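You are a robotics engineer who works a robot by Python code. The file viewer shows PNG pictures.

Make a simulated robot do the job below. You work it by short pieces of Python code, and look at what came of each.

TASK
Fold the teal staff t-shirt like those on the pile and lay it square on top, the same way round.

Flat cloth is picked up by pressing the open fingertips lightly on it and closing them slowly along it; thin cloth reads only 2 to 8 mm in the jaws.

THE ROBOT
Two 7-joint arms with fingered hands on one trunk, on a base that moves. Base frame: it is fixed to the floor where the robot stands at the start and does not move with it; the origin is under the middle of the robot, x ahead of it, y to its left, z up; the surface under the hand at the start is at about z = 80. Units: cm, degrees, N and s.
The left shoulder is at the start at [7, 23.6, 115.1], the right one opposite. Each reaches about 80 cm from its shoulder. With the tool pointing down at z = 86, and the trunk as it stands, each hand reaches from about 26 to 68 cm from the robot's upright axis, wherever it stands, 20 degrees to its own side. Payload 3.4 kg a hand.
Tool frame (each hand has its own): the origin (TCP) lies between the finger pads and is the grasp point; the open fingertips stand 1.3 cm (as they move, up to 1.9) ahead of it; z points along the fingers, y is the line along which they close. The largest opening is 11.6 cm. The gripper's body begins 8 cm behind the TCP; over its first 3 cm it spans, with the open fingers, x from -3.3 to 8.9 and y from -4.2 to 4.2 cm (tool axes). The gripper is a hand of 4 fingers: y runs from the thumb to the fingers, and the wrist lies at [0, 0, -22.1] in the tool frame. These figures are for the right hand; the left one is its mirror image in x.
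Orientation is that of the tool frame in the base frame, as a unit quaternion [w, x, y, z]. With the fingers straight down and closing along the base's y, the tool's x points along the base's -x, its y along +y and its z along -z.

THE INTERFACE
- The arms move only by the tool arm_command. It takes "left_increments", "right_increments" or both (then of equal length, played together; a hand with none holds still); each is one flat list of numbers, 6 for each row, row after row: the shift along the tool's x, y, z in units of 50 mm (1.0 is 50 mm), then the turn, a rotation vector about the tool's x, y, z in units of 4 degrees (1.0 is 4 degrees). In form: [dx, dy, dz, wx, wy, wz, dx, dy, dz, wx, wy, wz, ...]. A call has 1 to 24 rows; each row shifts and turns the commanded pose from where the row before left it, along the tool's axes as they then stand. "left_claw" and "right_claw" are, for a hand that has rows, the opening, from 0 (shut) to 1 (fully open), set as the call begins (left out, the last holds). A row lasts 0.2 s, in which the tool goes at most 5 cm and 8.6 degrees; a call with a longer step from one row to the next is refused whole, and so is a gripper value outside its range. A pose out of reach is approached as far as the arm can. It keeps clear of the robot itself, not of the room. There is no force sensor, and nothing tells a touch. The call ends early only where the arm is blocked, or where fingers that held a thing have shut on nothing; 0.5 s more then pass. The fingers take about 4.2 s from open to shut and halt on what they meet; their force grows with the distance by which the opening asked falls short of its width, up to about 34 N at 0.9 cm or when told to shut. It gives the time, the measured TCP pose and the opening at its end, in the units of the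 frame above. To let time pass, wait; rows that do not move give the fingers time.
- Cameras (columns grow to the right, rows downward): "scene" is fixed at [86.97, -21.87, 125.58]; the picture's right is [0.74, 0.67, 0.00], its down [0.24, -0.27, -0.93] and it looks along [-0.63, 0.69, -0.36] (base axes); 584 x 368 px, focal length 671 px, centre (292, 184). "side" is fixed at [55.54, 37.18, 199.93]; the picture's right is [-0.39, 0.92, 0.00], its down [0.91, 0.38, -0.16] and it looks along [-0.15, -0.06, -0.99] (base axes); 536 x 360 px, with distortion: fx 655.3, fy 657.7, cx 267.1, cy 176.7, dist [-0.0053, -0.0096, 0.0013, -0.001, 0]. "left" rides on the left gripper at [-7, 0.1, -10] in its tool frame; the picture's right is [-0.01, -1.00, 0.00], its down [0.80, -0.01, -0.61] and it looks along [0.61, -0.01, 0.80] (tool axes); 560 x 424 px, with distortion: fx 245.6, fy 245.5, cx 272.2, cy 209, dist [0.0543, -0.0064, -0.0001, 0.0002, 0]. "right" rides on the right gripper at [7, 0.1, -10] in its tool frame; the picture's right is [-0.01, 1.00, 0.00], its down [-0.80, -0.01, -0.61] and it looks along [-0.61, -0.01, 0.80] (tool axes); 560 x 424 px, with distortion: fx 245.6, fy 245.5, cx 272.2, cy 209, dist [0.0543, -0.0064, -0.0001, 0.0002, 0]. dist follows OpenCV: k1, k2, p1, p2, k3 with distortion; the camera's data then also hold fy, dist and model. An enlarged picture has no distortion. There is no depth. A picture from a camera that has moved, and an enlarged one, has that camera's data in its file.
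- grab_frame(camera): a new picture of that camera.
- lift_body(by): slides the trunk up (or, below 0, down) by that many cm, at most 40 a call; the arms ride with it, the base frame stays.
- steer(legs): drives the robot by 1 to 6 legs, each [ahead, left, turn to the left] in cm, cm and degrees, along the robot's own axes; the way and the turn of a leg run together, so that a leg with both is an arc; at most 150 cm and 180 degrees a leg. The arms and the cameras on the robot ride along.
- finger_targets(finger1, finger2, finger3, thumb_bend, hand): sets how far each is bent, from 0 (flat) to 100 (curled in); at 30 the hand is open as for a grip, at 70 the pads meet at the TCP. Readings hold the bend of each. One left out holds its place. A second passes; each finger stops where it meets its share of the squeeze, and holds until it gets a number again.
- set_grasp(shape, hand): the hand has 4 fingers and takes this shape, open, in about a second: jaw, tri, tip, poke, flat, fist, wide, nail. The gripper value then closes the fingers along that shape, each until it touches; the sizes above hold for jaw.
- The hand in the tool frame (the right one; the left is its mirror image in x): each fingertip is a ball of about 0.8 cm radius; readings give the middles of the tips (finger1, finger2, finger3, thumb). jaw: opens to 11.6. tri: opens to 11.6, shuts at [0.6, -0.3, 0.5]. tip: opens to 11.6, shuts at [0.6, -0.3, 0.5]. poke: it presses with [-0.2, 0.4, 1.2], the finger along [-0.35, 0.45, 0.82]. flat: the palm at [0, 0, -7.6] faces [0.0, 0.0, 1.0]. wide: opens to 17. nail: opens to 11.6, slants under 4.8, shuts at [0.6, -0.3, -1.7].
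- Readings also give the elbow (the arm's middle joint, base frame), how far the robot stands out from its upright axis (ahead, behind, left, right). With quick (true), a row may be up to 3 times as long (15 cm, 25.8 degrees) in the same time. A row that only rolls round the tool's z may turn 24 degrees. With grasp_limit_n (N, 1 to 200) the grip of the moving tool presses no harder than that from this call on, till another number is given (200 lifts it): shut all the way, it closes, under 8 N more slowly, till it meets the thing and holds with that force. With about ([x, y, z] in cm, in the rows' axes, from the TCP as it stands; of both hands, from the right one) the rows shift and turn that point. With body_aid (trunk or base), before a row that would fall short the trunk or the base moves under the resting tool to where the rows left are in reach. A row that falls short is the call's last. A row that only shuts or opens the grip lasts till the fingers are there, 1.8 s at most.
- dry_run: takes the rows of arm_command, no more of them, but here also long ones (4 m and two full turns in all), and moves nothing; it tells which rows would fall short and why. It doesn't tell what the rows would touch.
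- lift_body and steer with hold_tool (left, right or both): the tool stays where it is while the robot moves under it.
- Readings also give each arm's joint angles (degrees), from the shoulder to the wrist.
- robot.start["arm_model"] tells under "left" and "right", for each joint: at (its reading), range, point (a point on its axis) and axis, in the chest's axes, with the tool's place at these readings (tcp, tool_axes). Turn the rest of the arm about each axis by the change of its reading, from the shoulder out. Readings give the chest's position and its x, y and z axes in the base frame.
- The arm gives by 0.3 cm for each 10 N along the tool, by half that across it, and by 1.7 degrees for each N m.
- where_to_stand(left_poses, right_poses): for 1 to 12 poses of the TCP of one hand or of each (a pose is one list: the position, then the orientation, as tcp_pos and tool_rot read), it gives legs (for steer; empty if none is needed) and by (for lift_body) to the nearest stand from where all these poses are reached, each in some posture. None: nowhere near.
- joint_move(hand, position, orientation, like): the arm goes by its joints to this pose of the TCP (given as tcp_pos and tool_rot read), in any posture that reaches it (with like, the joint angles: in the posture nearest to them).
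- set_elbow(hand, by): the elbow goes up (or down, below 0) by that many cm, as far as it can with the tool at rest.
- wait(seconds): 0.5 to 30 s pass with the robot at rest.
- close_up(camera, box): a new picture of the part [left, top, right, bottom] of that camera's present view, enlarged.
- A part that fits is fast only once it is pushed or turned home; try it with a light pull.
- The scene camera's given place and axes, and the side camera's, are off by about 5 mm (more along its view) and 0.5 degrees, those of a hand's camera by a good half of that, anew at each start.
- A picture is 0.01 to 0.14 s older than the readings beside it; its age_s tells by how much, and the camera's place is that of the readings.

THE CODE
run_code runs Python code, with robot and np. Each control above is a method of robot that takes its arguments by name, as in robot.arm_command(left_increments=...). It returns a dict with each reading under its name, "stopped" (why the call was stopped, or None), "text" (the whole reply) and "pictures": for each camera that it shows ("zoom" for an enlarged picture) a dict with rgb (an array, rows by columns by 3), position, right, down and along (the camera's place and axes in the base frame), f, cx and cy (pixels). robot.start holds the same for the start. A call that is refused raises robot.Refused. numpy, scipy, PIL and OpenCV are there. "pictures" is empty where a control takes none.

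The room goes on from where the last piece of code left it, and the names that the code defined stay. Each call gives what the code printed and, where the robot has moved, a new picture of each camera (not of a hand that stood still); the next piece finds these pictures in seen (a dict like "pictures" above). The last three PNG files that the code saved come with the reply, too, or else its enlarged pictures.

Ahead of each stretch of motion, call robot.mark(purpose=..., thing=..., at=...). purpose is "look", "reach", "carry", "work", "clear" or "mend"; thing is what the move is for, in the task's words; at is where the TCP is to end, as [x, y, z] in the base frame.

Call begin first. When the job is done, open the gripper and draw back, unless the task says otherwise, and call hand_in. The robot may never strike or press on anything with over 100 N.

Request:
begin()

```text
The code runs in /workdir/runs/start0.
clock: 0.0
left_tcp_pos: [39.85, 41.75, 105.58]
left_tool_rot: [0.0, -0.001, 1.0, 0.0]
left_grip_width: 11.6
left_shape: jaw
left_bend: [30.0, 30.0, 30.0, 30.0]
left_fingertips: [[-1.9, 6.55, 0.46], [1.88, 6.55, 0.44], [1.94, -6.6, 0.57], [-1.97, -6.6, 0.49]]
left_joint angles: [148.3, 82.1, -129.6, 106.2, -78.1, 105.5, -66.8]
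left_elbow: [11.7, 50.4, 119.2]
right_tcp_pos: [47.11, 5.8, 104.15]
right_tool_rot: [0.0, 0.0, 1.0, -0.001]
right_grip_width: 11.6
right_shape: jaw
right_bend: [30.0, 30.0, 30.0, 30.0]
right_fingertips: [[1.86, 6.59, 0.54], [-1.87, 6.67, 0.45], [-1.91, -6.65, 0.48], [1.85, -6.61, 0.48]]
right_joint angles: [103.8, 1.5, -87.1, 69.7, 101.8, -97.7, -20.7]
right_elbow: [33.6, -21.5, 121.7]
trunk travel left (down, up): [-65.7, 28.3]
robot x, y, heading: [0.32, 0.01, 0.1]
stands out: [52.0, 26.0, 57.0, 29.0]
chest position: [0.3, 0.2, 115.05]
chest axes: [[1.0, 0.0, -0.0026], [0.0, 1.0, -0.0018], [0.0026, 0.0018, 1.0]]
at 0 s; pictures: scene, right, left, side
```

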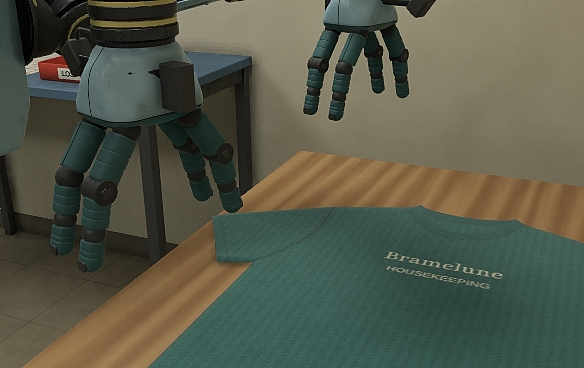

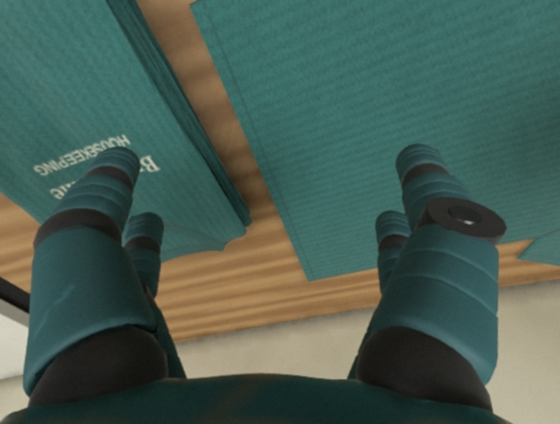

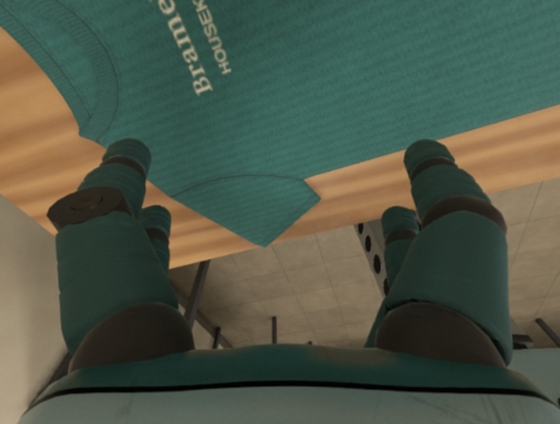

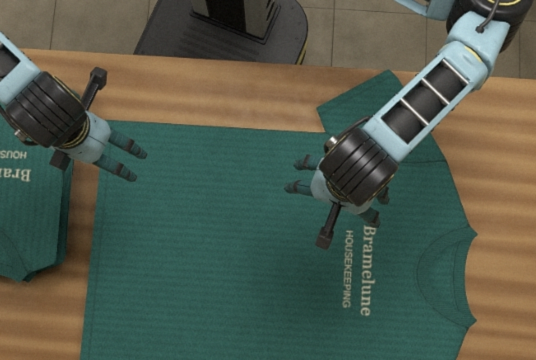

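```python
import json, pprint
from PIL import Image
s=robot.start
for k,v in s.items():
    if k not in('pictures','text'): print(k, v)
for k,p in s['pictures'].items():
    print(k,{a:(b if a!='rgb' else b.shape) for a,b in p.items()})
for k in ['side','right','left']:
    im=Image.fromarray(s['pictures'][k]['rgb']); im.resize((im.width*2,im.height*2),Image.LANCZOS).save(f'{k}0.png')
```

```text
stopped None
clock 0.0
left_tcp_pos [39.85, 41.75, 105.58]
left_tool_rot [0.0, -0.001, 1.0, 0.0]
left_grip_width 11.6
left_shape jaw
left_bend [30.0, 30.0, 30.0, 30.0]
left_fingertips [[-1.9, 6.55, 0.46], [1.88, 6.55, 0.44], [1.94, -6.6, 0.57], [-1.97, -6.6, 0.49]]
left_joint angles [148.3, 82.1, -129.6, 106.2, -78.1, 105.5, -66.8]
left_elbow [11.7, 50.4, 119.2]
right_tcp_pos [47.11, 5.8, 104.15]
right_tool_rot [0.0, 0.0, 1.0, -0.001]
right_grip_width 11.6
right_shape jaw
right_bend [30.0, 30.0, 30.0, 30.0]
right_fingertips [[1.86, 6.59, 0.54], [-1.87, 6.67, 0.45], [-1.91, -6.65, 0.48], [1.85, -6.61, 0.48]]
right_joint angles [103.8, 1.5, -87.1, 69.7, 101.8, -97.7, -20.7]
right_elbow [33.6, -21.5, 121.7]
trunk travel left (down, up) [-65.7, 28.3]
robot x, y, heading [0.32, 0.01, 0.1]
stands out [52.0, 26.0, 57.0, 29.0]
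chest position [0.3, 0.2, 115.05]
chest axes [[1.0, 0.0, -0.0026], [0.0, 1.0, -0.0018], [0.0026, 0.0018, 1.0]]
arm_model {'left': {'at': [148.33, 82.07, -129.63, 106.23, -78.1, 105.48, -66.8], 'range': [[-66.0, 170.0], [-23.0, 147.0], [-147.0, 147.0], [2.0, 144.0], [-164.0, 164.0], [-115.0, 115.0], [-172.0, 172.0]], 'point': [[6.7, 16.71, 0.06], [6.7, 23.4, 0.07], [7.3, 31.53, 1.05], [11.38, 50.18, 4.24], [20.93, 49.14, 7.45], [39.19, 41.31, 13.04], [39.22, 41.32, 7.54]], 'axis': [[0.0, -1.0, -0.0018], [-0.8524, -0.0009, 0.5228], [-0.0722, -0.9902, -0.1194], [0.3263, 0.0897, -0.941], [-0.8848, 0.3794, -0.2706], [0.3928, 0.9196, 0.0048], [-0.0054, -0.0029, 1.0]], 'slides': [False, False, False, False, False, False, False], 'tcp': [39.31, 41.37, -9.1], 'tool_axes': [[-1.0, -0.0011, -0.0054], [-0.0012, 1.0, 0.0029], [0.0054, 0.0029, -1.0]]}, 'right': {'at': [103.82, 1.51, -87.09, 69.69, 101.81, -97.69, -20.67], 'range': [[-66.0, 170.0], [-23.0, 147.0], [-147.0, 147.0], [2.0, 144.0], [-164.0, 164.0], [-115.0, 115.0], [-172.0, 172.0]], 'point': [[6.7, -17.12, 0.0], [6.7, -23.81, -0.02], [14.66, -24.03, 1.96], [33.28, -21.68, 6.75], [39.26, -13.75, 8.67], [46.47, 5.38, 11.51], [46.49, 5.4, 6.01]], 'axis': [[0.0, -1.0, -0.0018], [0.2413, 0.0017, -0.9704], [0.9701, -0.0267, 0.2412], [-0.2423, -0.0525, 0.9688], [0.3492, 0.9269, 0.1375], [0.9356, -0.353, 0.0036], [0.0047, 0.0022, -1.0]], 'slides': [False, False, False, False, False, False, False], 'tcp': [46.57, 5.43, -10.63], 'tool_axes': [[-1.0, 0.0, -0.0047], [0.0, 1.0, 0.0022], [0.0047, 0.0022, -1.0]]}}
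scene {'position': array([ 86.97, -21.87, 125.58]), 'right': array([0.7409, 0.6716, 0.    ]), 'down': array([ 0.241 , -0.2658, -0.9334]), 'along': array([-0.6269,  0.6916, -0.3588]), 'f': 670.7, 'cx': 292.0, 'cy': 184.0, 'age_s': 0.037, 'rgb': (368, 584, 3)}
right {'position': array([ 40.19,   5.87, 114.1 ]), 'right': array([ 0.0102,  1.    , -0.0011]), 'down': array([ 0.796 , -0.0074,  0.6052]), 'along': array([ 0.6052, -0.0071, -0.7961]), 'f': 245.6, 'cx': 272.2, 'cy': 209.0, 'fy': 245.5, 'dist': array([ 0.0543, -0.0064, -0.0001,  0.0002,  0.    ]), 'model': 'radial', 'age_s': 0.055, 'rgb': (424, 560, 3)}
left {'position': array([ 46.82,  41.84, 115.63]), 'right': array([ 9.000e-03, -9.999e-01,  5.000e-04]), 'down': array([-0.7941, -0.0068,  0.6076]), 'along': array([-0.6077, -0.0058, -0.7942]), 'f': 245.6, 'cx': 272.2, 'cy': 209.0, 'fy': 245.5, 'dist': array([ 0.0543, -0.0064, -0.0001,  0.0002,  0.    ]), 'model': 'radial', 'age_s': 0.027, 'rgb': (424, 560, 3)}
side {'position': array([ 55.54,  37.18, 199.93]), 'right': array([-0.3852,  0.9228,  0.    ]), 'down': array([ 0.9109,  0.3802, -0.1605]), 'along': array([-0.1481, -0.0618, -0.987 ]), 'f': 655.3, 'cx': 267.1, 'cy': 176.7, 'fy': 657.7, 'dist': array([-0.0053, -0.0096,  0.0013, -0.001 ,  0.    ]), 'model': 'radial', 'age_s': 0.04, 'rgb': (360, 536, 3)}
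at 0 s; pictures: side0.png, right0.png, left0.png
```

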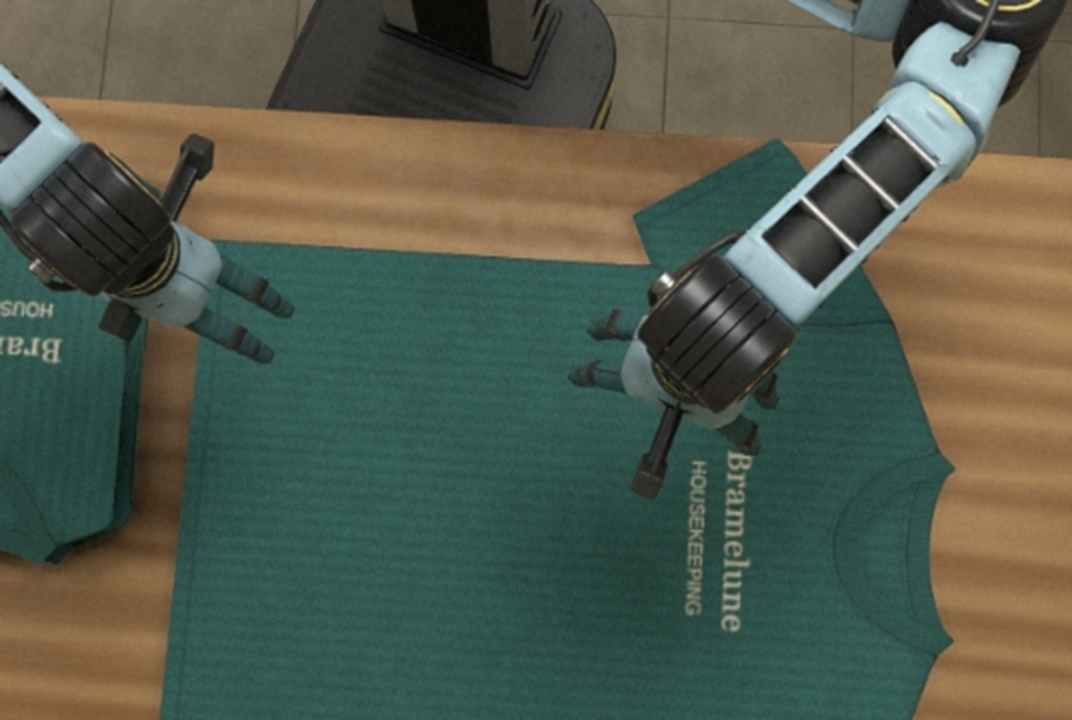

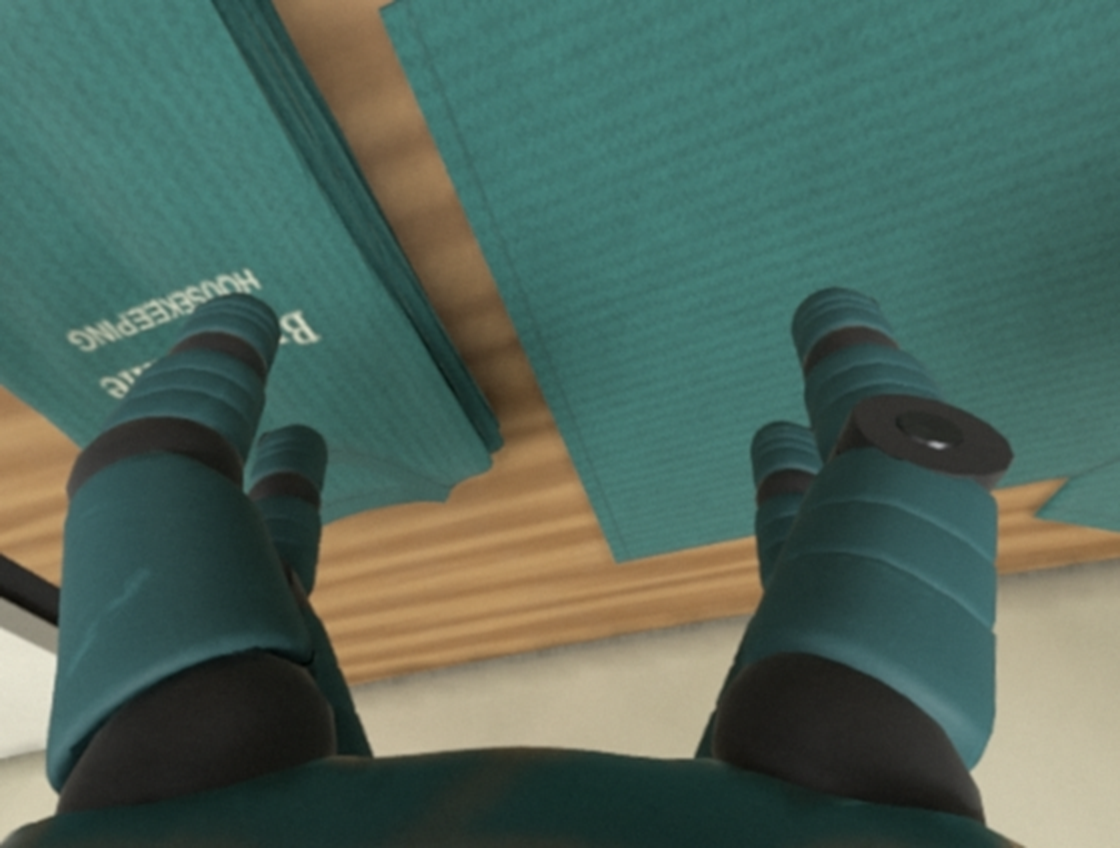

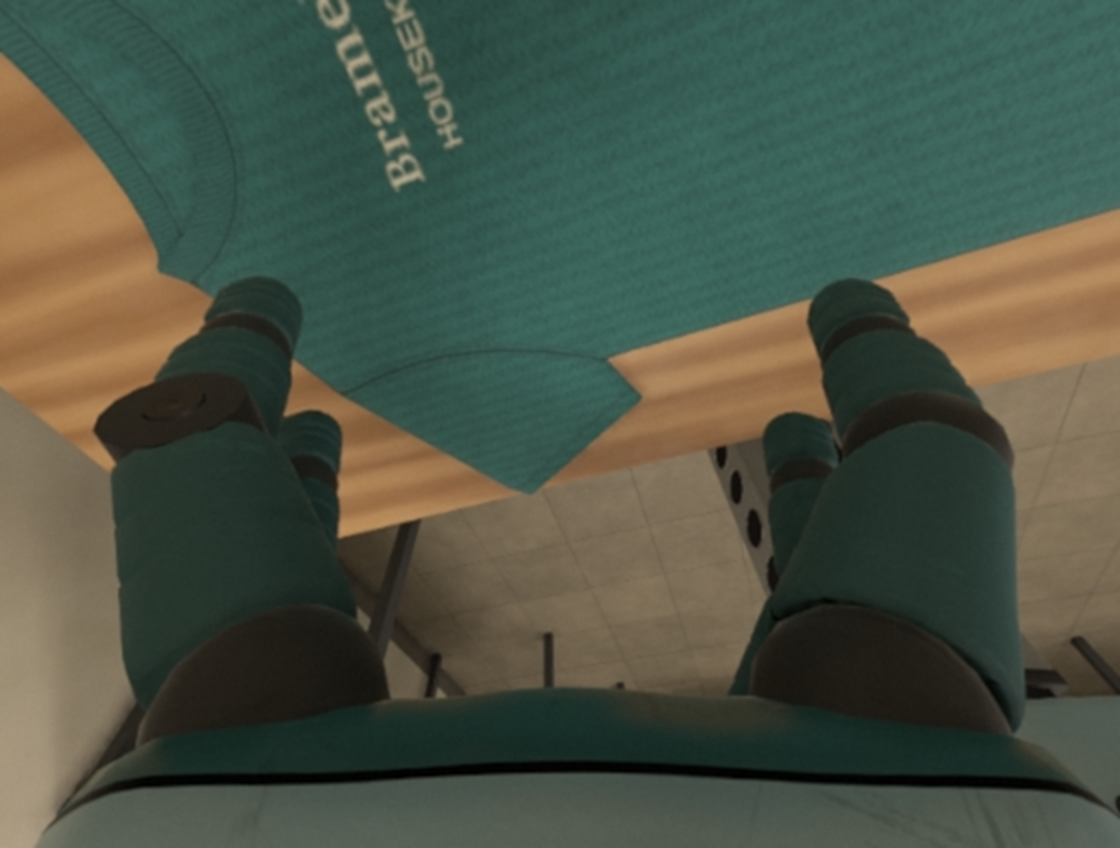

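```python
import cv2
def proj(p,P):
    P=np.asarray(P,float); d=P-p['position']
    z=d@p['along']; x=d@p['right']/z; y=d@p['down']/z
    if 'dist' in p and p['dist'] is not None:
        k1,k2,p1,p2,k3=p['dist']; r2=x*x+y*y
        r2c=np.minimum(r2,4)
        f=1+k1*r2c+k2*r2c**2+k3*r2c**3
        x,y=x*f+2*p1*x*y+p2*(r2+2*x*x), y*f+p1*(r2+2*y*y)+2*p2*x*y
    u=p['cx']+p['f']*x; v=p['cy']+p.get('fy',p['f'])*y
    u=np.where(z>0.5,u,-1e4); v=np.where(z>0.5,v,-1e4)
    return np.stack([u,v],-1)
def ray(p,u,v):
    K=np.array([[p['f'],0,p['cx']],[0,p.get('fy',p['f']),p['cy']],[0,0,1.]])
    D=np.array(p['dist']) if p.get('dist') is not None else np.zeros(5)
    x,y=cv2.undistortPointsIter(np.array([[[u,v]]],float),K,D,None,None,(3,50,1e-9))[0,0]
    d=p['along']+x*p['right']+y*p['down']; return d/np.linalg.norm(d)
def hit(p,u,v,z=80.):
    d=ray(p,u,v); t=(z-p['position'][2])/d[2]; return p['position']+t*d
def tri(obs):
    A=np.zeros((3,3));b=np.zeros(3)
    for p,u,v in obs:
        d=ray(p,u,v); M=np.eye(3)-np.outer(d,d); A+=M; b+=M@p['position']
    X=np.linalg.solve(A,b)
    return X,[float(np.linalg.norm(np.cross(X-p['position'],ray(p,u,v)))) for p,u,v in obs]
def ortho(p,z=80.,xr=(5,115),yr=(-45,85),s=8,grid=True):
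    # picture: up=+x, left=+y
    xs=xr[1]-np.arange(int((xr[1]-xr[0])*s))/s; ys=yr[1]-np.arange(int((yr[1]-yr[0])*s))/s
    X,Y=np.meshgrid(xs,ys,indexing='ij'); P=np.stack([X,Y,np.full_like(X,z)],-1)
    uv=proj(p,P).astype(np.float32)
    im=cv2.remap(p['rgb'],uv[...,0],uv[...,1],cv2.INTER_CUBIC)
    im=np.ascontiguousarray(im)
    if grid:
        ov=im.copy()
        for x in range(int(np.ceil(xr[0]/10)*10),int(xr[1]),10):
            r=int((xr[1]-x)*s); cv2.line(ov,(0,r),(im.shape[1],r),(255,255,255),1); cv2.putText(im,str(x),(2,r-2),0,0.45,(255,255,0),1);cv2.putText(ov,str(x),(2,r-2),0,0.45,(255,255,0),1)
        for y in range(int(np.ceil(yr[0]/10)*10),int(yr[1]),10):
            c=int((yr[1]-y)*s); cv2.line(ov,(c,0),(c,im.shape[0]),(255,255,255),1); cv2.putText(im,str(y),(c+2,12),0,0.45,(255,255,0),1);cv2.putText(ov,str(y),(c+2,12),0,0.45,(255,255,0),1)
        im=cv2.addWeighted(im,0.75,ov,0.25,0)
    return im
S0=robot.start['pictures']
for k in ['side','right','scene']:
    Image.fromarray(ortho(S0[k])).save(f'o_{k}.png')
```

```text
at 0 s; pictures: o_side.png, o_right.png, o_scene.png
```

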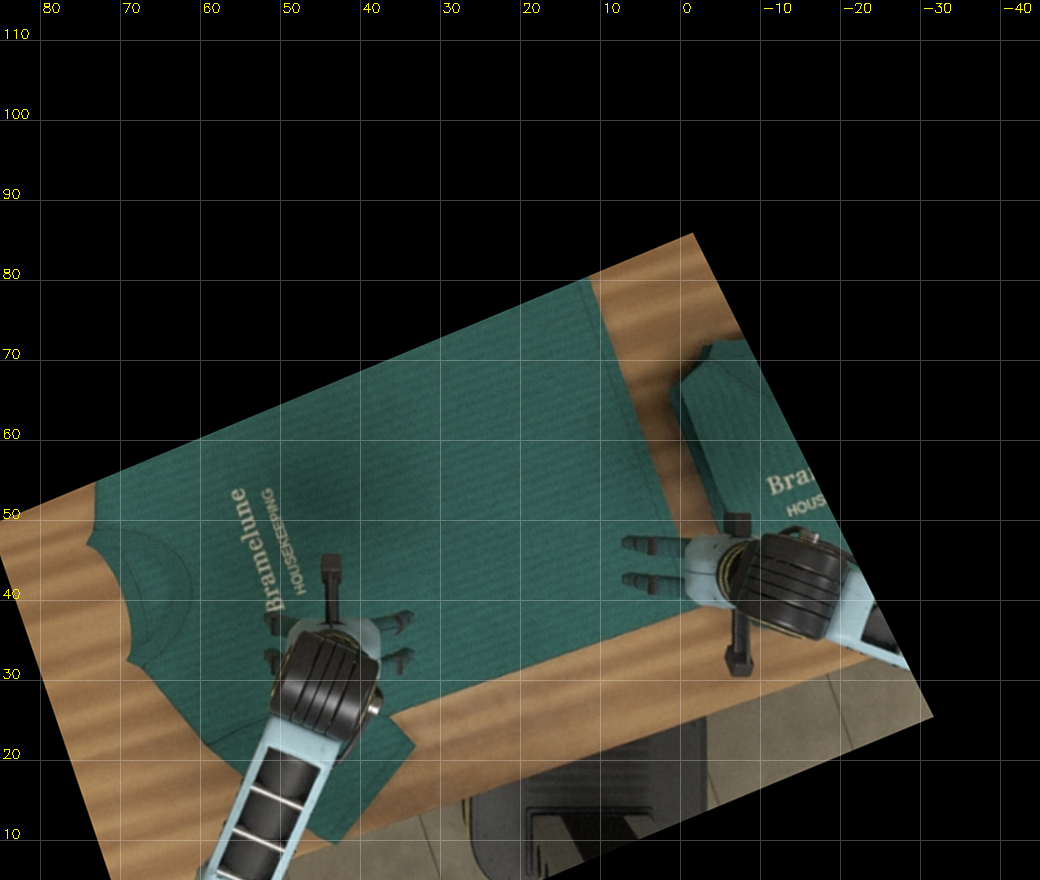

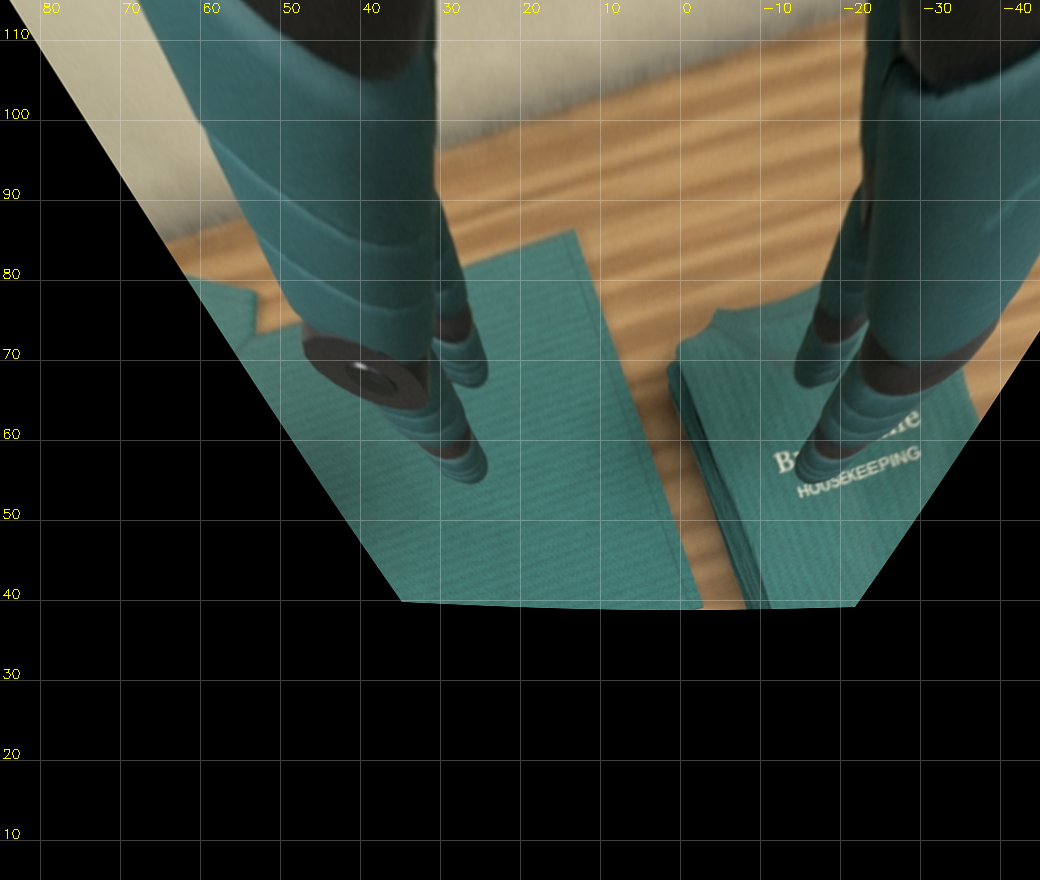

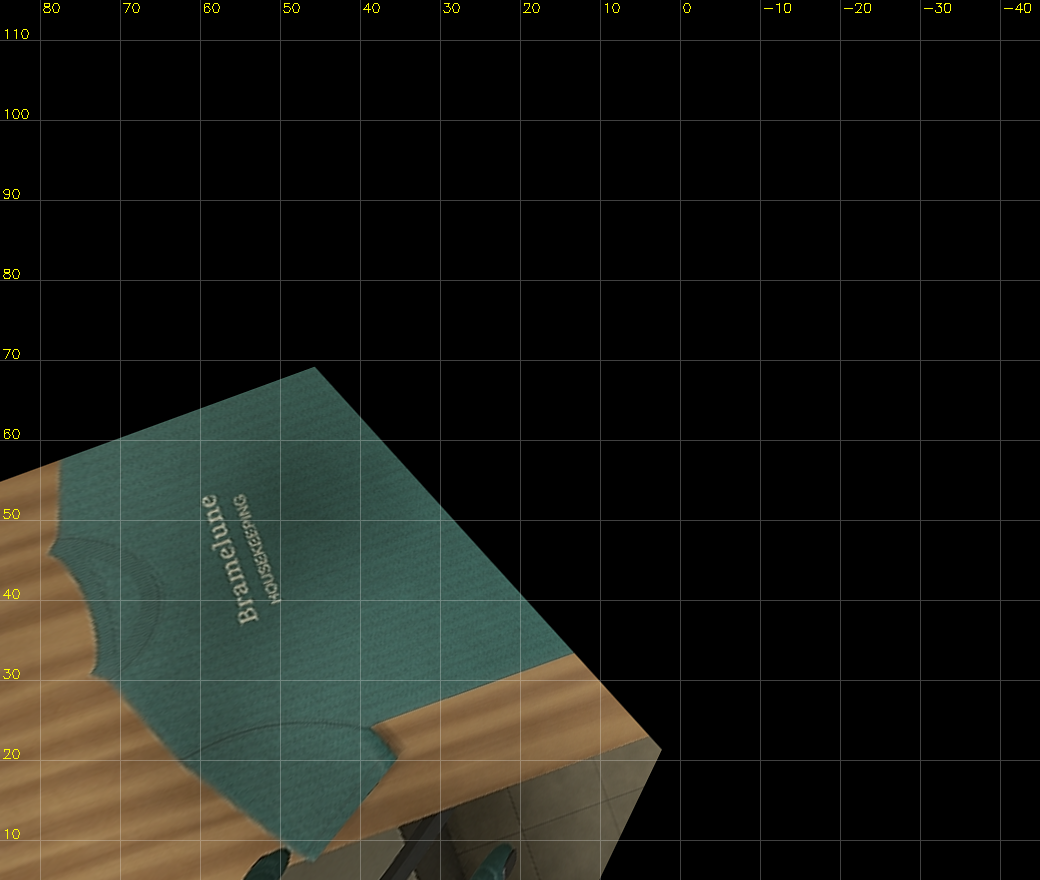

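```python
def zoom(cam,box,name):
    r=robot.close_up(camera=cam,box=list(box)); p=r['pictures']['zoom']; Image.fromarray(p['rgb']).save(name); return p
z1=zoom('side',[0,110,130,300],'z1.png')
z2=zoom('right',[60,0,300,280],'z2.png')
z3=zoom('scene',[190,170,370,290],'z3.png')
print(z1['rgb'].shape,z2['rgb'].shape,z3['rgb'].shape)
```

```text
(357, 536, 3) (420, 560, 3) (368, 584, 3)
at 0 s; pictures: z1.png, z2.png, z3.png
```

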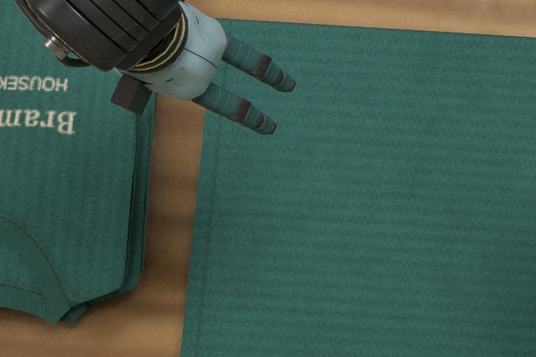

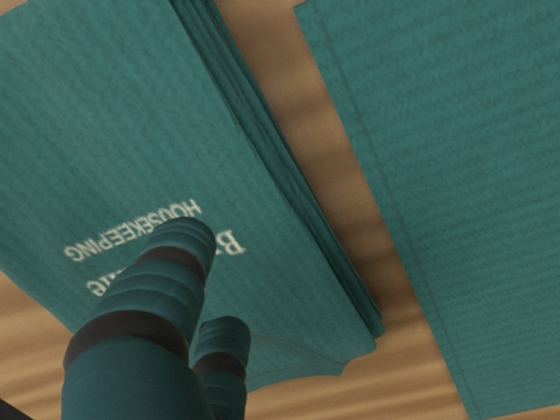

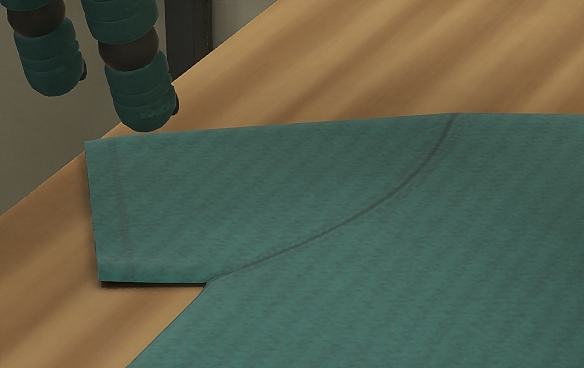

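```python
np.set_printoptions(precision=2,suppress=True)
sd,lf,rt,sc=S0['side'],S0['left'],S0['right'],S0['scene']
F={'collarN':[(sd,477.2,233.3),(lf,79.8,135.3),(sc,421,205)],
'collarF':[(sd,476.3,320.8),(sc,519,220)],
'slvtip':[(sd,389.8,69.8),(lf,265.3,246.3),(sc,214,216)],
'cuff':[(sd,316.8,107.8),(lf,320.3,198.8),(sc,218,261)],
'pit':[(sd,325.3,131.8),(lf,303.8,179.3),(sc,251,261)]}
for k,o in F.items():
    print(k,tri(o),tri(o[:2])[0],[hit(*a) for a in o])
# pile
print('pile collar',tri([(sd,24,281),(rt,223.5,250)]))
print('pile B',tri([(sd,30.5,181),(rt,159,170)]))
print('pile H',tri([(sd,26,151.5),(rt,126,135)]))
Image.fromarray(ortho(lf)).save('o_left.png')
z4=zoom('side',[0,140,90,200],'z4.png')
z5=zoom('right',[100,120,180,180],'z5.png')
```

```text
collarN (array([33.27, 68.61, 81.98]), [0.5217563577000656, 0.5070409526550204, 0.5630899649233069]) [32.65 69.19 80.35] [array([32.36, 69.2 , 80.  ]), array([32.74, 69.53, 80.  ]), array([30.96, 73.57, 80.  ])]
collarF (array([47.85, 73.92, 82.14]), [0.6183165278393721, 0.6183165278393697]) [47.85 73.92 82.14] [array([47.13, 74.32, 80.  ]), array([46.48, 78.97, 80.  ])]
slvtip (array([10.64, 43.19, 81.52]), [0.49372210196417216, 0.6271067825960266, 0.3374443176854034]) [ 9.37 43.15 79.56] [array([ 9.53, 43.34, 80.  ]), array([ 9.85, 42.92, 80.  ]), array([ 7.69, 46.03, 80.  ])]
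cuff (array([22.57, 33.44, 81.48]), [0.34964086176236103, 0.3006532789276907, 0.17175866752215832]) [21.86 33.19 80.02] [array([21.81, 33.27, 80.  ]), array([21.9, 33.1, 80. ]), array([20.36, 35.55, 80.  ])]
pit (array([26.22, 36.55, 81.49]), [0.3518242477009051, 0.4361442979074808, 0.15621215576996553]) [25.36 36.36 79.26] [array([25.49, 36.47, 80.  ]), array([25.85, 36.36, 80.  ]), array([23.92, 38.78, 80.  ])]
pile collar (array([71.43, -2.48, 84.42]), [0.4208382680893857, 0.4208382680893898])
pile B (array([55.11, -8.3 , 86.17]), [0.27434288714446864, 0.2743428871444738])
pile H (array([ 50.73, -11.14,  85.93]), [0.018309038420246268, 0.018309038420243468])
at 0 s; pictures: o_left.png, z4.png, z5.png
```

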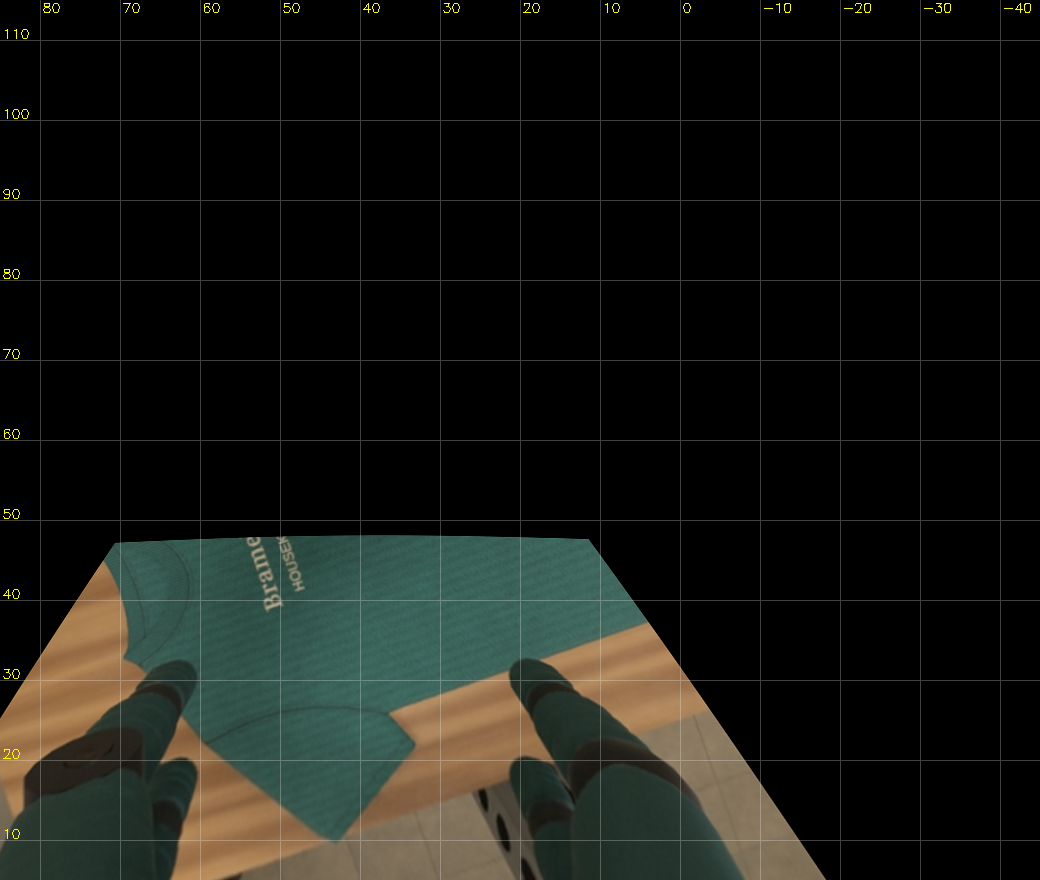

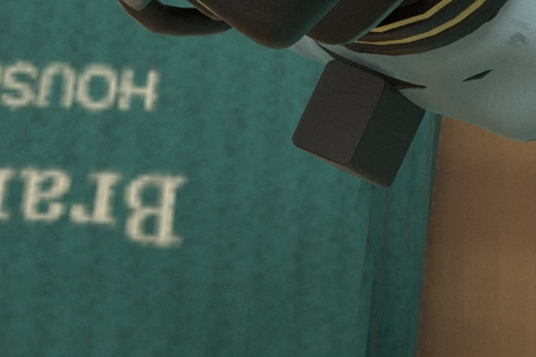

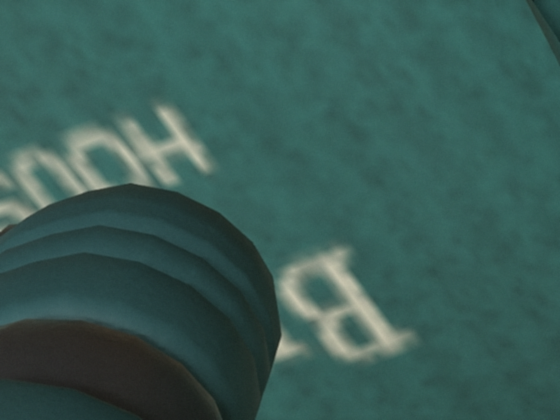

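```python
TH=np.radians(18.9)
EX=np.array([np.cos(TH),np.sin(TH),0]);EY=np.array([-np.sin(TH),np.cos(TH),0]);EZ=np.array([0,0,1.])
RT=np.stack([EX,EY,EZ],1)
def T2B(P): return np.asarray(P,float)@RT.T
def B2T(P): return np.asarray(P,float)@RT
def orthoT(p,z=80.,xr=(10,110),yr=(-60,70),s=8,grid=True,step=10):
    xs=xr[1]-np.arange(int((xr[1]-xr[0])*s))/s; ys=yr[1]-np.arange(int((yr[1]-yr[0])*s))/s
    X,Y=np.meshgrid(xs,ys,indexing='ij'); P=T2B(np.stack([X,Y,np.full_like(X,z)],-1))
    uv=proj(p,P).astype(np.float32)
    im=np.ascontiguousarray(cv2.remap(p['rgb'],uv[...,0],uv[...,1],cv2.INTER_CUBIC))
    if grid:
        ov=im.copy()
        for x in range(int(np.ceil(xr[0]/step)*step),int(xr[1]),step):
            r=int(round((xr[1]-x)*s)); cv2.line(ov,(0,r),(im.shape[1],r),(255,255,255),1)
            for q in (im,ov): cv2.putText(q,str(x),(2,r-2),0,0.45,(255,255,0),1)
        for y in range(int(np.ceil(yr[0]/step)*step),int(yr[1]),step):
            c=int(round((yr[1]-y)*s)); cv2.line(ov,(c,0),(c,im.shape[0]),(255,255,255),1)
            for q in (im,ov): cv2.putText(q,str(y),(c+2,12),0,0.45,(255,255,0),1)
        im=cv2.addWeighted(im,0.75,ov,0.25,0)
    return im
a=orthoT(rt,85.7,(25,80),(-60,-10),14,step=5); b=orthoT(sd,85.7,(25,80),(-60,-10),14,step=5)
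Image.fromarray(np.hstack([a,b])).save('pile.png')
Image.fromarray(orthoT(sd,80.2)).save('o_side.png')
z6=zoom('right',[0,0,200,150],'z6.png')
for nm,p,u,v in [('tablecorner',sc,300,151),('tab far',sc,583,187),('right end',rt,0,277),('right end2',rt,29,292),('far edge',rt,180,341),('far edge',rt,350,310),('far edge',rt,555,281),('near',sd,25,49),('near',sd,530,78)]:
    print(nm,B2T(hit(p,u,v,80)))
```

```text
tablecorner [22.01 79.09 80.  ]
tab far [78.97 80.16 80.  ]
right end [ 62.28 -75.22  80.  ]
right end2 [ 68.2  -74.55  80.  ]
far edge [100.19 -56.72  80.  ]
far edge [100.54  -8.44  80.  ]
far edge [101.73  33.11  80.  ]
near [ 23.49 -31.99  80.  ]
near [22.87 64.68 80.  ]
at 0 s; pictures: pile.png, o_side.png, z6.png
```

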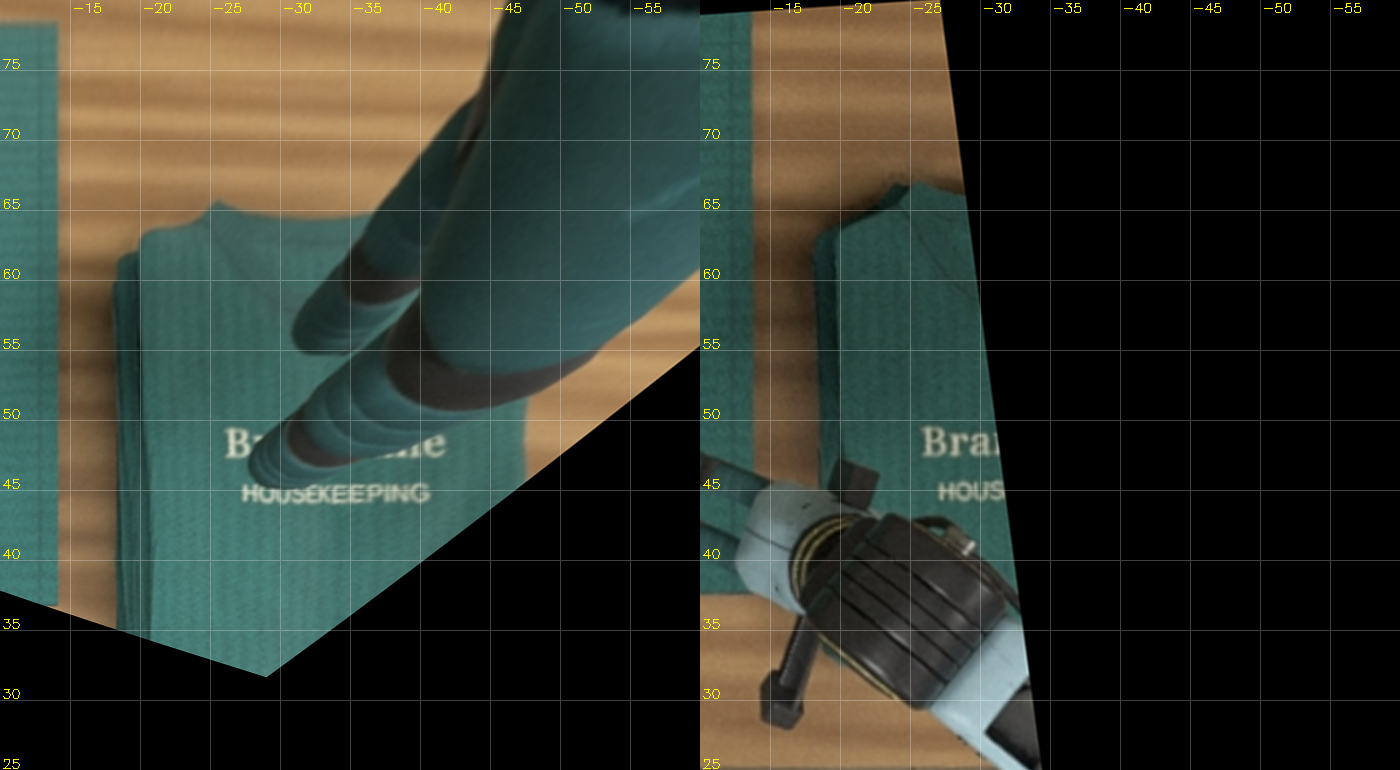

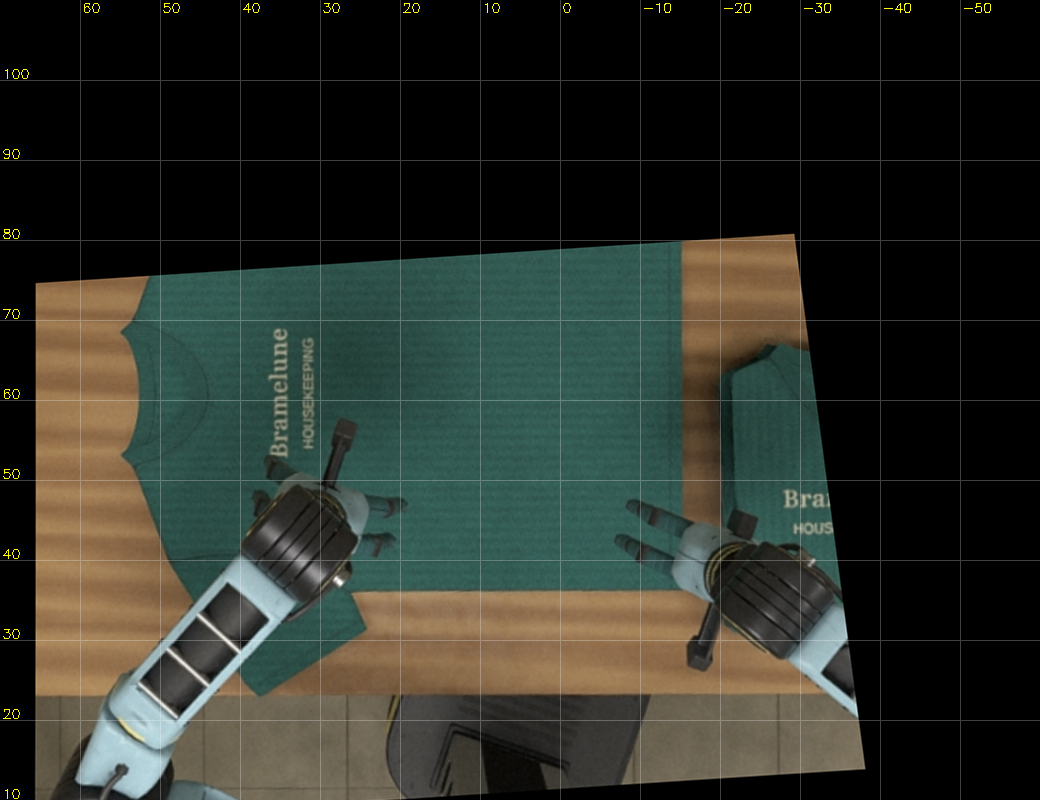

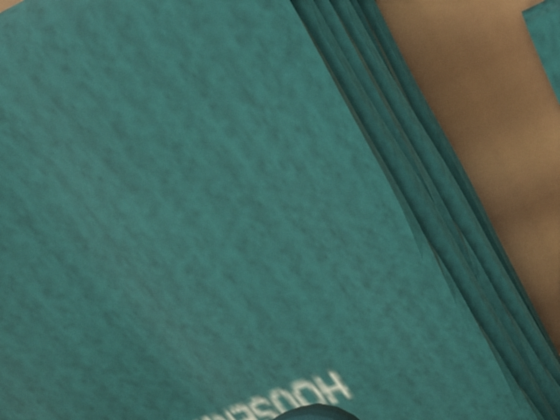

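```python
from scipy.spatial.transform import Rotation as Rot, Slerp
from scipy.optimize import least_squares
AM=robot.start['arm_model']
def fk(h,q):
    m=AM[h]; R=np.eye(3); t=np.zeros(3); pts=[]
    for i in range(7):
        a=np.array(m['axis'][i]);a=a/np.linalg.norm(a);p=np.array(m['point'][i])
        pts.append(R@p+t)
        Ri=Rot.from_rotvec(a*np.radians(q[i]-m['at'][i])).as_matrix()
        t=R@(p-Ri@p)+t; R=R@Ri
    return R@np.array(m['tcp'])+t, R@np.array(m['tool_axes']).T, pts
def ik(h,P,Rm,q0):
    rg=np.array(AM[h]['range'])
    def f(q):
        p,R,_=fk(h,q); return np.r_[p-P,30*Rot.from_matrix(R@Rm.T).as_rotvec(),0.0015*(q-q0)]
    r=least_squares(f,np.clip(q0,rg[:,0]+3,rg[:,1]-3),bounds=(rg[:,0]+2,rg[:,1]-2))
    return r.x,np.linalg.norm(r.fun[:6])
def toolR(h,yaw=0.,tilt=0.):
    # table frame; yaw 0: fingers close along X, camera on the +Y side; tilt>0: fingers point toward +X (before yaw)
    R=np.array([[0,1,0],[1,0,0],[0,0,-1.]]).T if h=='right' else np.array([[0,-1,0],[-1,0,0],[0,0,-1.]]).T
    return Rot.from_euler('z',yaw,degrees=True).as_matrix()@Rot.from_euler('y',-tilt,degrees=True).as_matrix()@R
def chk(base,zc,seq):
    Rb=Rot.from_euler('z',base[2],degrees=True).as_matrix()
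    for h,L in seq.items():
        q=np.array(AM[h]['at']); q[6]+=90
        for P,yaw,tilt in L:
            Pc=Rb.T@(np.array(P)-np.array([base[0],base[1],zc])); q,e=ik(h,Pc,Rb.T@toolR(h,yaw,tilt),q)
            print(h,P,yaw,tilt,np.round(q),round(e,2))
def both(X,z,t): return ([X,46.8,z],0,t),([X,-11.5,z],0,t)
L=[both(47,90,0),both(47,81.8,0),both(58,108,10),both(44,94,25),both(31,83,30),both(59,81.8,0),both(36,107,0),both(58,83,-15)]
chk((3,17.6,0),115,{'left':[l[0] for l in L]+[([37,20,81.8],90,0),([37,20,110],90,0)],'right':[l[1] for l in L]+[([53,20,81.8],90,0),([53,20,110],90,0)]})
z7=zoom('side',[120,0,330,70],'z7.png'); z8=zoom('left',[330,180,450,330],'z8.png')
```

```text
left [47, 46.8, 90] 0 0 [ 121.   62. -132.  110.  -81.   72.   42.] 0.0
left [47, 46.8, 81.8] 0 0 [ 110.   57. -135.  106.  -87.   60.   44.] 0.0
left [58, 46.8, 108] 0 10 [ 128.   47. -119.   83.  -70.   85.   30.] 0.0
left [44, 46.8, 94] 0 25 [ 123.   89. -125.  139. -111.   72.   54.] 0.0
left [31, 46.8, 83] 0 30 [  23.  102.  -74.  142. -162.   37.   80.] 6.59
left [59, 46.8, 81.8] 0 0 [  61.   40.  -63.   69. -113.   89.   24.] 0.0
left [36, 46.8, 107] 0 0 [ 88.  79. -59. 128. -71. 113.  54.] 0.0
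left [58, 46.8, 83] 0 -15 [ 75.  30. -82.  46. -95.  96.  16.] 0.0
left [37, 20, 81.8] 90 0 [  39.   19.  -63.  114. -134.  110.  165.] 0.0
left [37, 20, 110] 90 0 [ 132.   24. -100.  109.  -51.   87.  170.] 0.0
right [47, -11.5, 90] 0 0 [ 93.  67. -99. 110.  89. -84.  44.] 0.0
right [47, -11.5, 81.8] 0 0 [  85.   64. -104.  106.   82.  -73.   44.] 0.0
right [58, -11.5, 108] 0 10 [108.  50. -90.  83.  95. -97.  33.] 0.0
right [44, -11.5, 94] 0 25 [  98.   88. -100.  139.   68.  -73.   55.] 0.0
right [31, -11.5, 83] 0 30 [  4. 102. -55. 142.  16. -38.  85.] 6.82
right [59, -11.5, 81.8] 0 0 [ 56.  37. -53.  69.  60. -93.  22.] 0.0
right [36, -11.5, 107] 0 0 [  90.   78.  -60.  129.  110. -113.   55.] 0.0
right [58, -11.5, 83] 0 -15 [ 76.  30. -83.  46.  86. -96.  16.] 0.0
right [53, 20, 81.8] 90 0 [ 76.   4. -90.  65.  77. -83. -28.] 0.0
right [53, 20, 110] 90 0 [ 102.   -1.  -74.   57.   92. -110.  -30.] 0.0
at 0 s; pictures: z7.png, z8.png
```

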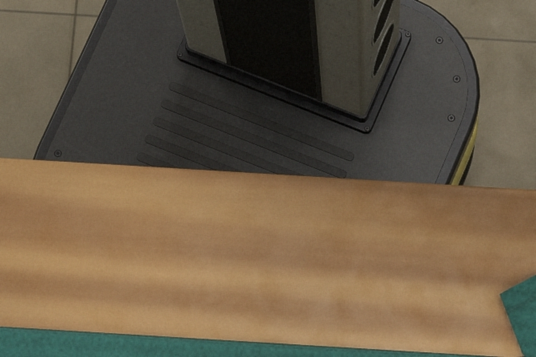

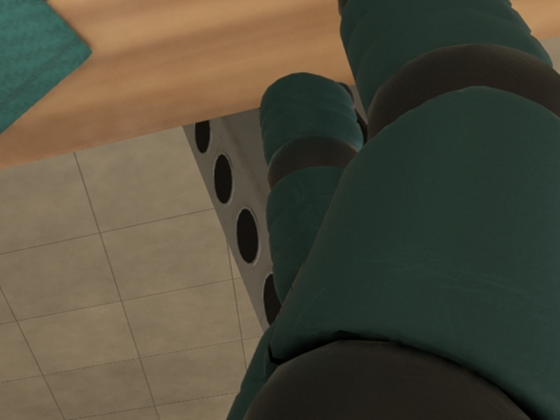

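```python
def q2R(q): return Rot.from_quat([q[1],q[2],q[3],q[0]]).as_matrix()
ST={'last':robot.start}
def pose(r,h): return B2T(r[h+'_tcp_pos']), RT.T@q2R(r[h+'_tool_rot'])
def basepose(r):
    x,y,a=r['robot x, y, heading']; p=B2T([x,y,0]); return np.array([p[0],p[1],a-np.degrees(TH)])
def show(r):
    ST['last']=r
    print('t',r['clock'],'stopped',r['stopped'],'base',basepose(r),'chest z',r['chest position'][2])
    for h in('left','right'):
        P,R=pose(r,h); print(h,P,'z',R[:,2],'y',R[:,1],'w',r[h+'_grip_width'],'q',np.round(r[h+'_joint angles']))
def leg_to(X,Y,a):
    b=basepose(ST['last']); th=np.radians(a-b[2]); d=np.array([X-b[0],Y-b[1]])
    an=-(np.radians(b[2])+th/2); c,s_=np.cos(an),np.sin(an)
    d=np.array([c*d[0]-s_*d[1],s_*d[0]+c*d[1]])/np.sinc(th/2/np.pi)
    return [float(d[0]),float(d[1]),float(a-b[2])]
robot.mark(purpose='reach',thing='teal staff t-shirt',at=[float(v) for v in T2B([49.3,23.4,112])])
lg=leg_to(2.5,17.6,0); print(lg)
r=robot.steer(legs=[lg]); show(r)
r=robot.lift_body(by=8); show(r)
```

```text
[-0.7286326493449342, 17.895106794405304, 18.799999999999997]
t 2.3 stopped None base [ 2.2  17.92 -0.2 ] chest z 115.05
left [ 42.42  58.91 105.64] z [ 0.  0. -1.] y [0.01 1.   0.  ] w 11.6 q [ 148.   82. -130.  106.  -78.  106.  -67.]
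right [ 49.42  22.94 104.14] z [-0. -0. -1.] y [ 0.01  1.   -0.  ] w 11.6 q [104.   2. -87.  70. 102. -98. -21.]
t 4.0 stopped None base [ 2.2  17.92 -0.2 ] chest z 123.13
left [ 42.45  59.01 113.49] z [-0. -0. -1.] y [ 0.01  1.   -0.  ] w 11.6 q [ 148.   82. -129.  106.  -78.  105.  -67.]
right [ 49.44  23.06 112.09] z [-0. -0. -1.] y [ 0.01  1.   -0.  ] w 11.6 q [104.   2. -87.  70. 102. -98. -21.]
at 4 s; pictures: scene, right, left, side
```

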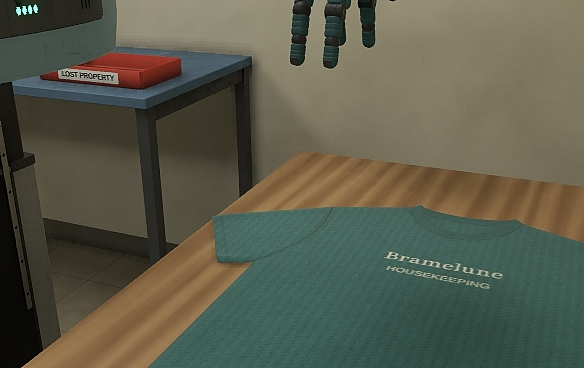

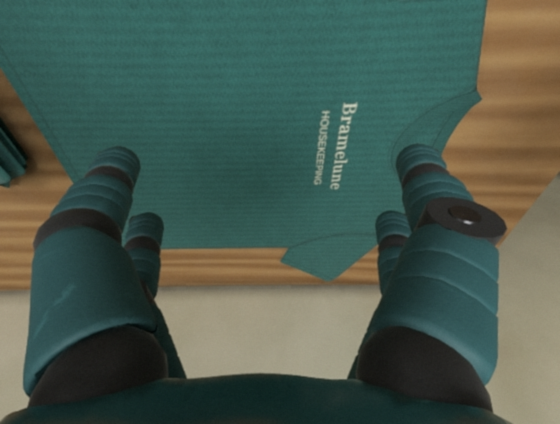

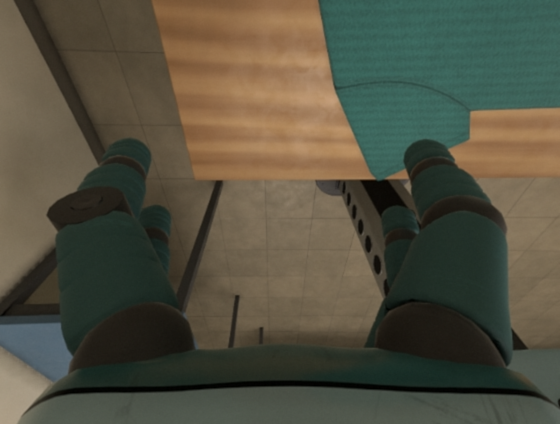

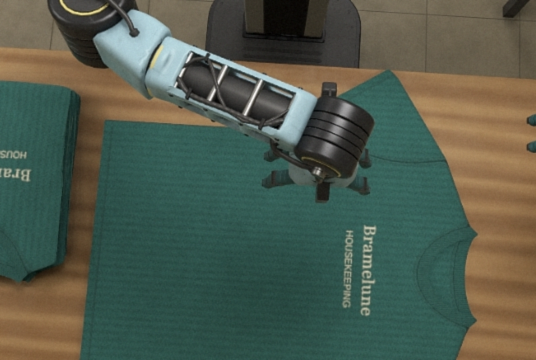

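```python
S1=dict(seen)
Image.fromarray(np.hstack([orthoT(S1['right'],80.2,(15,105),(-30,70),7),orthoT(S1['left'],80.2,(15,105),(-10,90),7)])).save('a.png')
zp=zoom('side',[0,70,150,290],'zp.png')
Image.fromarray(np.hstack([orthoT(S1['side'],85.7,(25,75),(-40,-5),14,step=5),orthoT(S1['side'],80.2,(20,70),(5,65),14,step=5)])).save('b.png')
l1=S1['left']
for nm,a,b in [('tip',(265.3,246.3),(380,180)),('cuff',(320.3,198.8),(469.5,141)),('pit',(303.8,179.3),(470.5,110.5)),('shoulder',(172.5,196.5),(336,88.5))]:
    X,e=tri([(lf,*a),(l1,*b)]); print(nm,B2T(X),e)
```

```text
tip [23.67 37.26 80.42] [0.03617538212101972, 0.036175382121018826]
cuff [31.82 24.2  80.67] [0.10238702518292828, 0.10238702518293939]
pit [36.59 26.07 80.24] [0.18990327999914816, 0.18990327999914475]
shoulder [40.24 48.68 79.96] [0.18616604753513877, 0.18616604753514987]
at 4 s; pictures: a.png, zp.png, b.png
```

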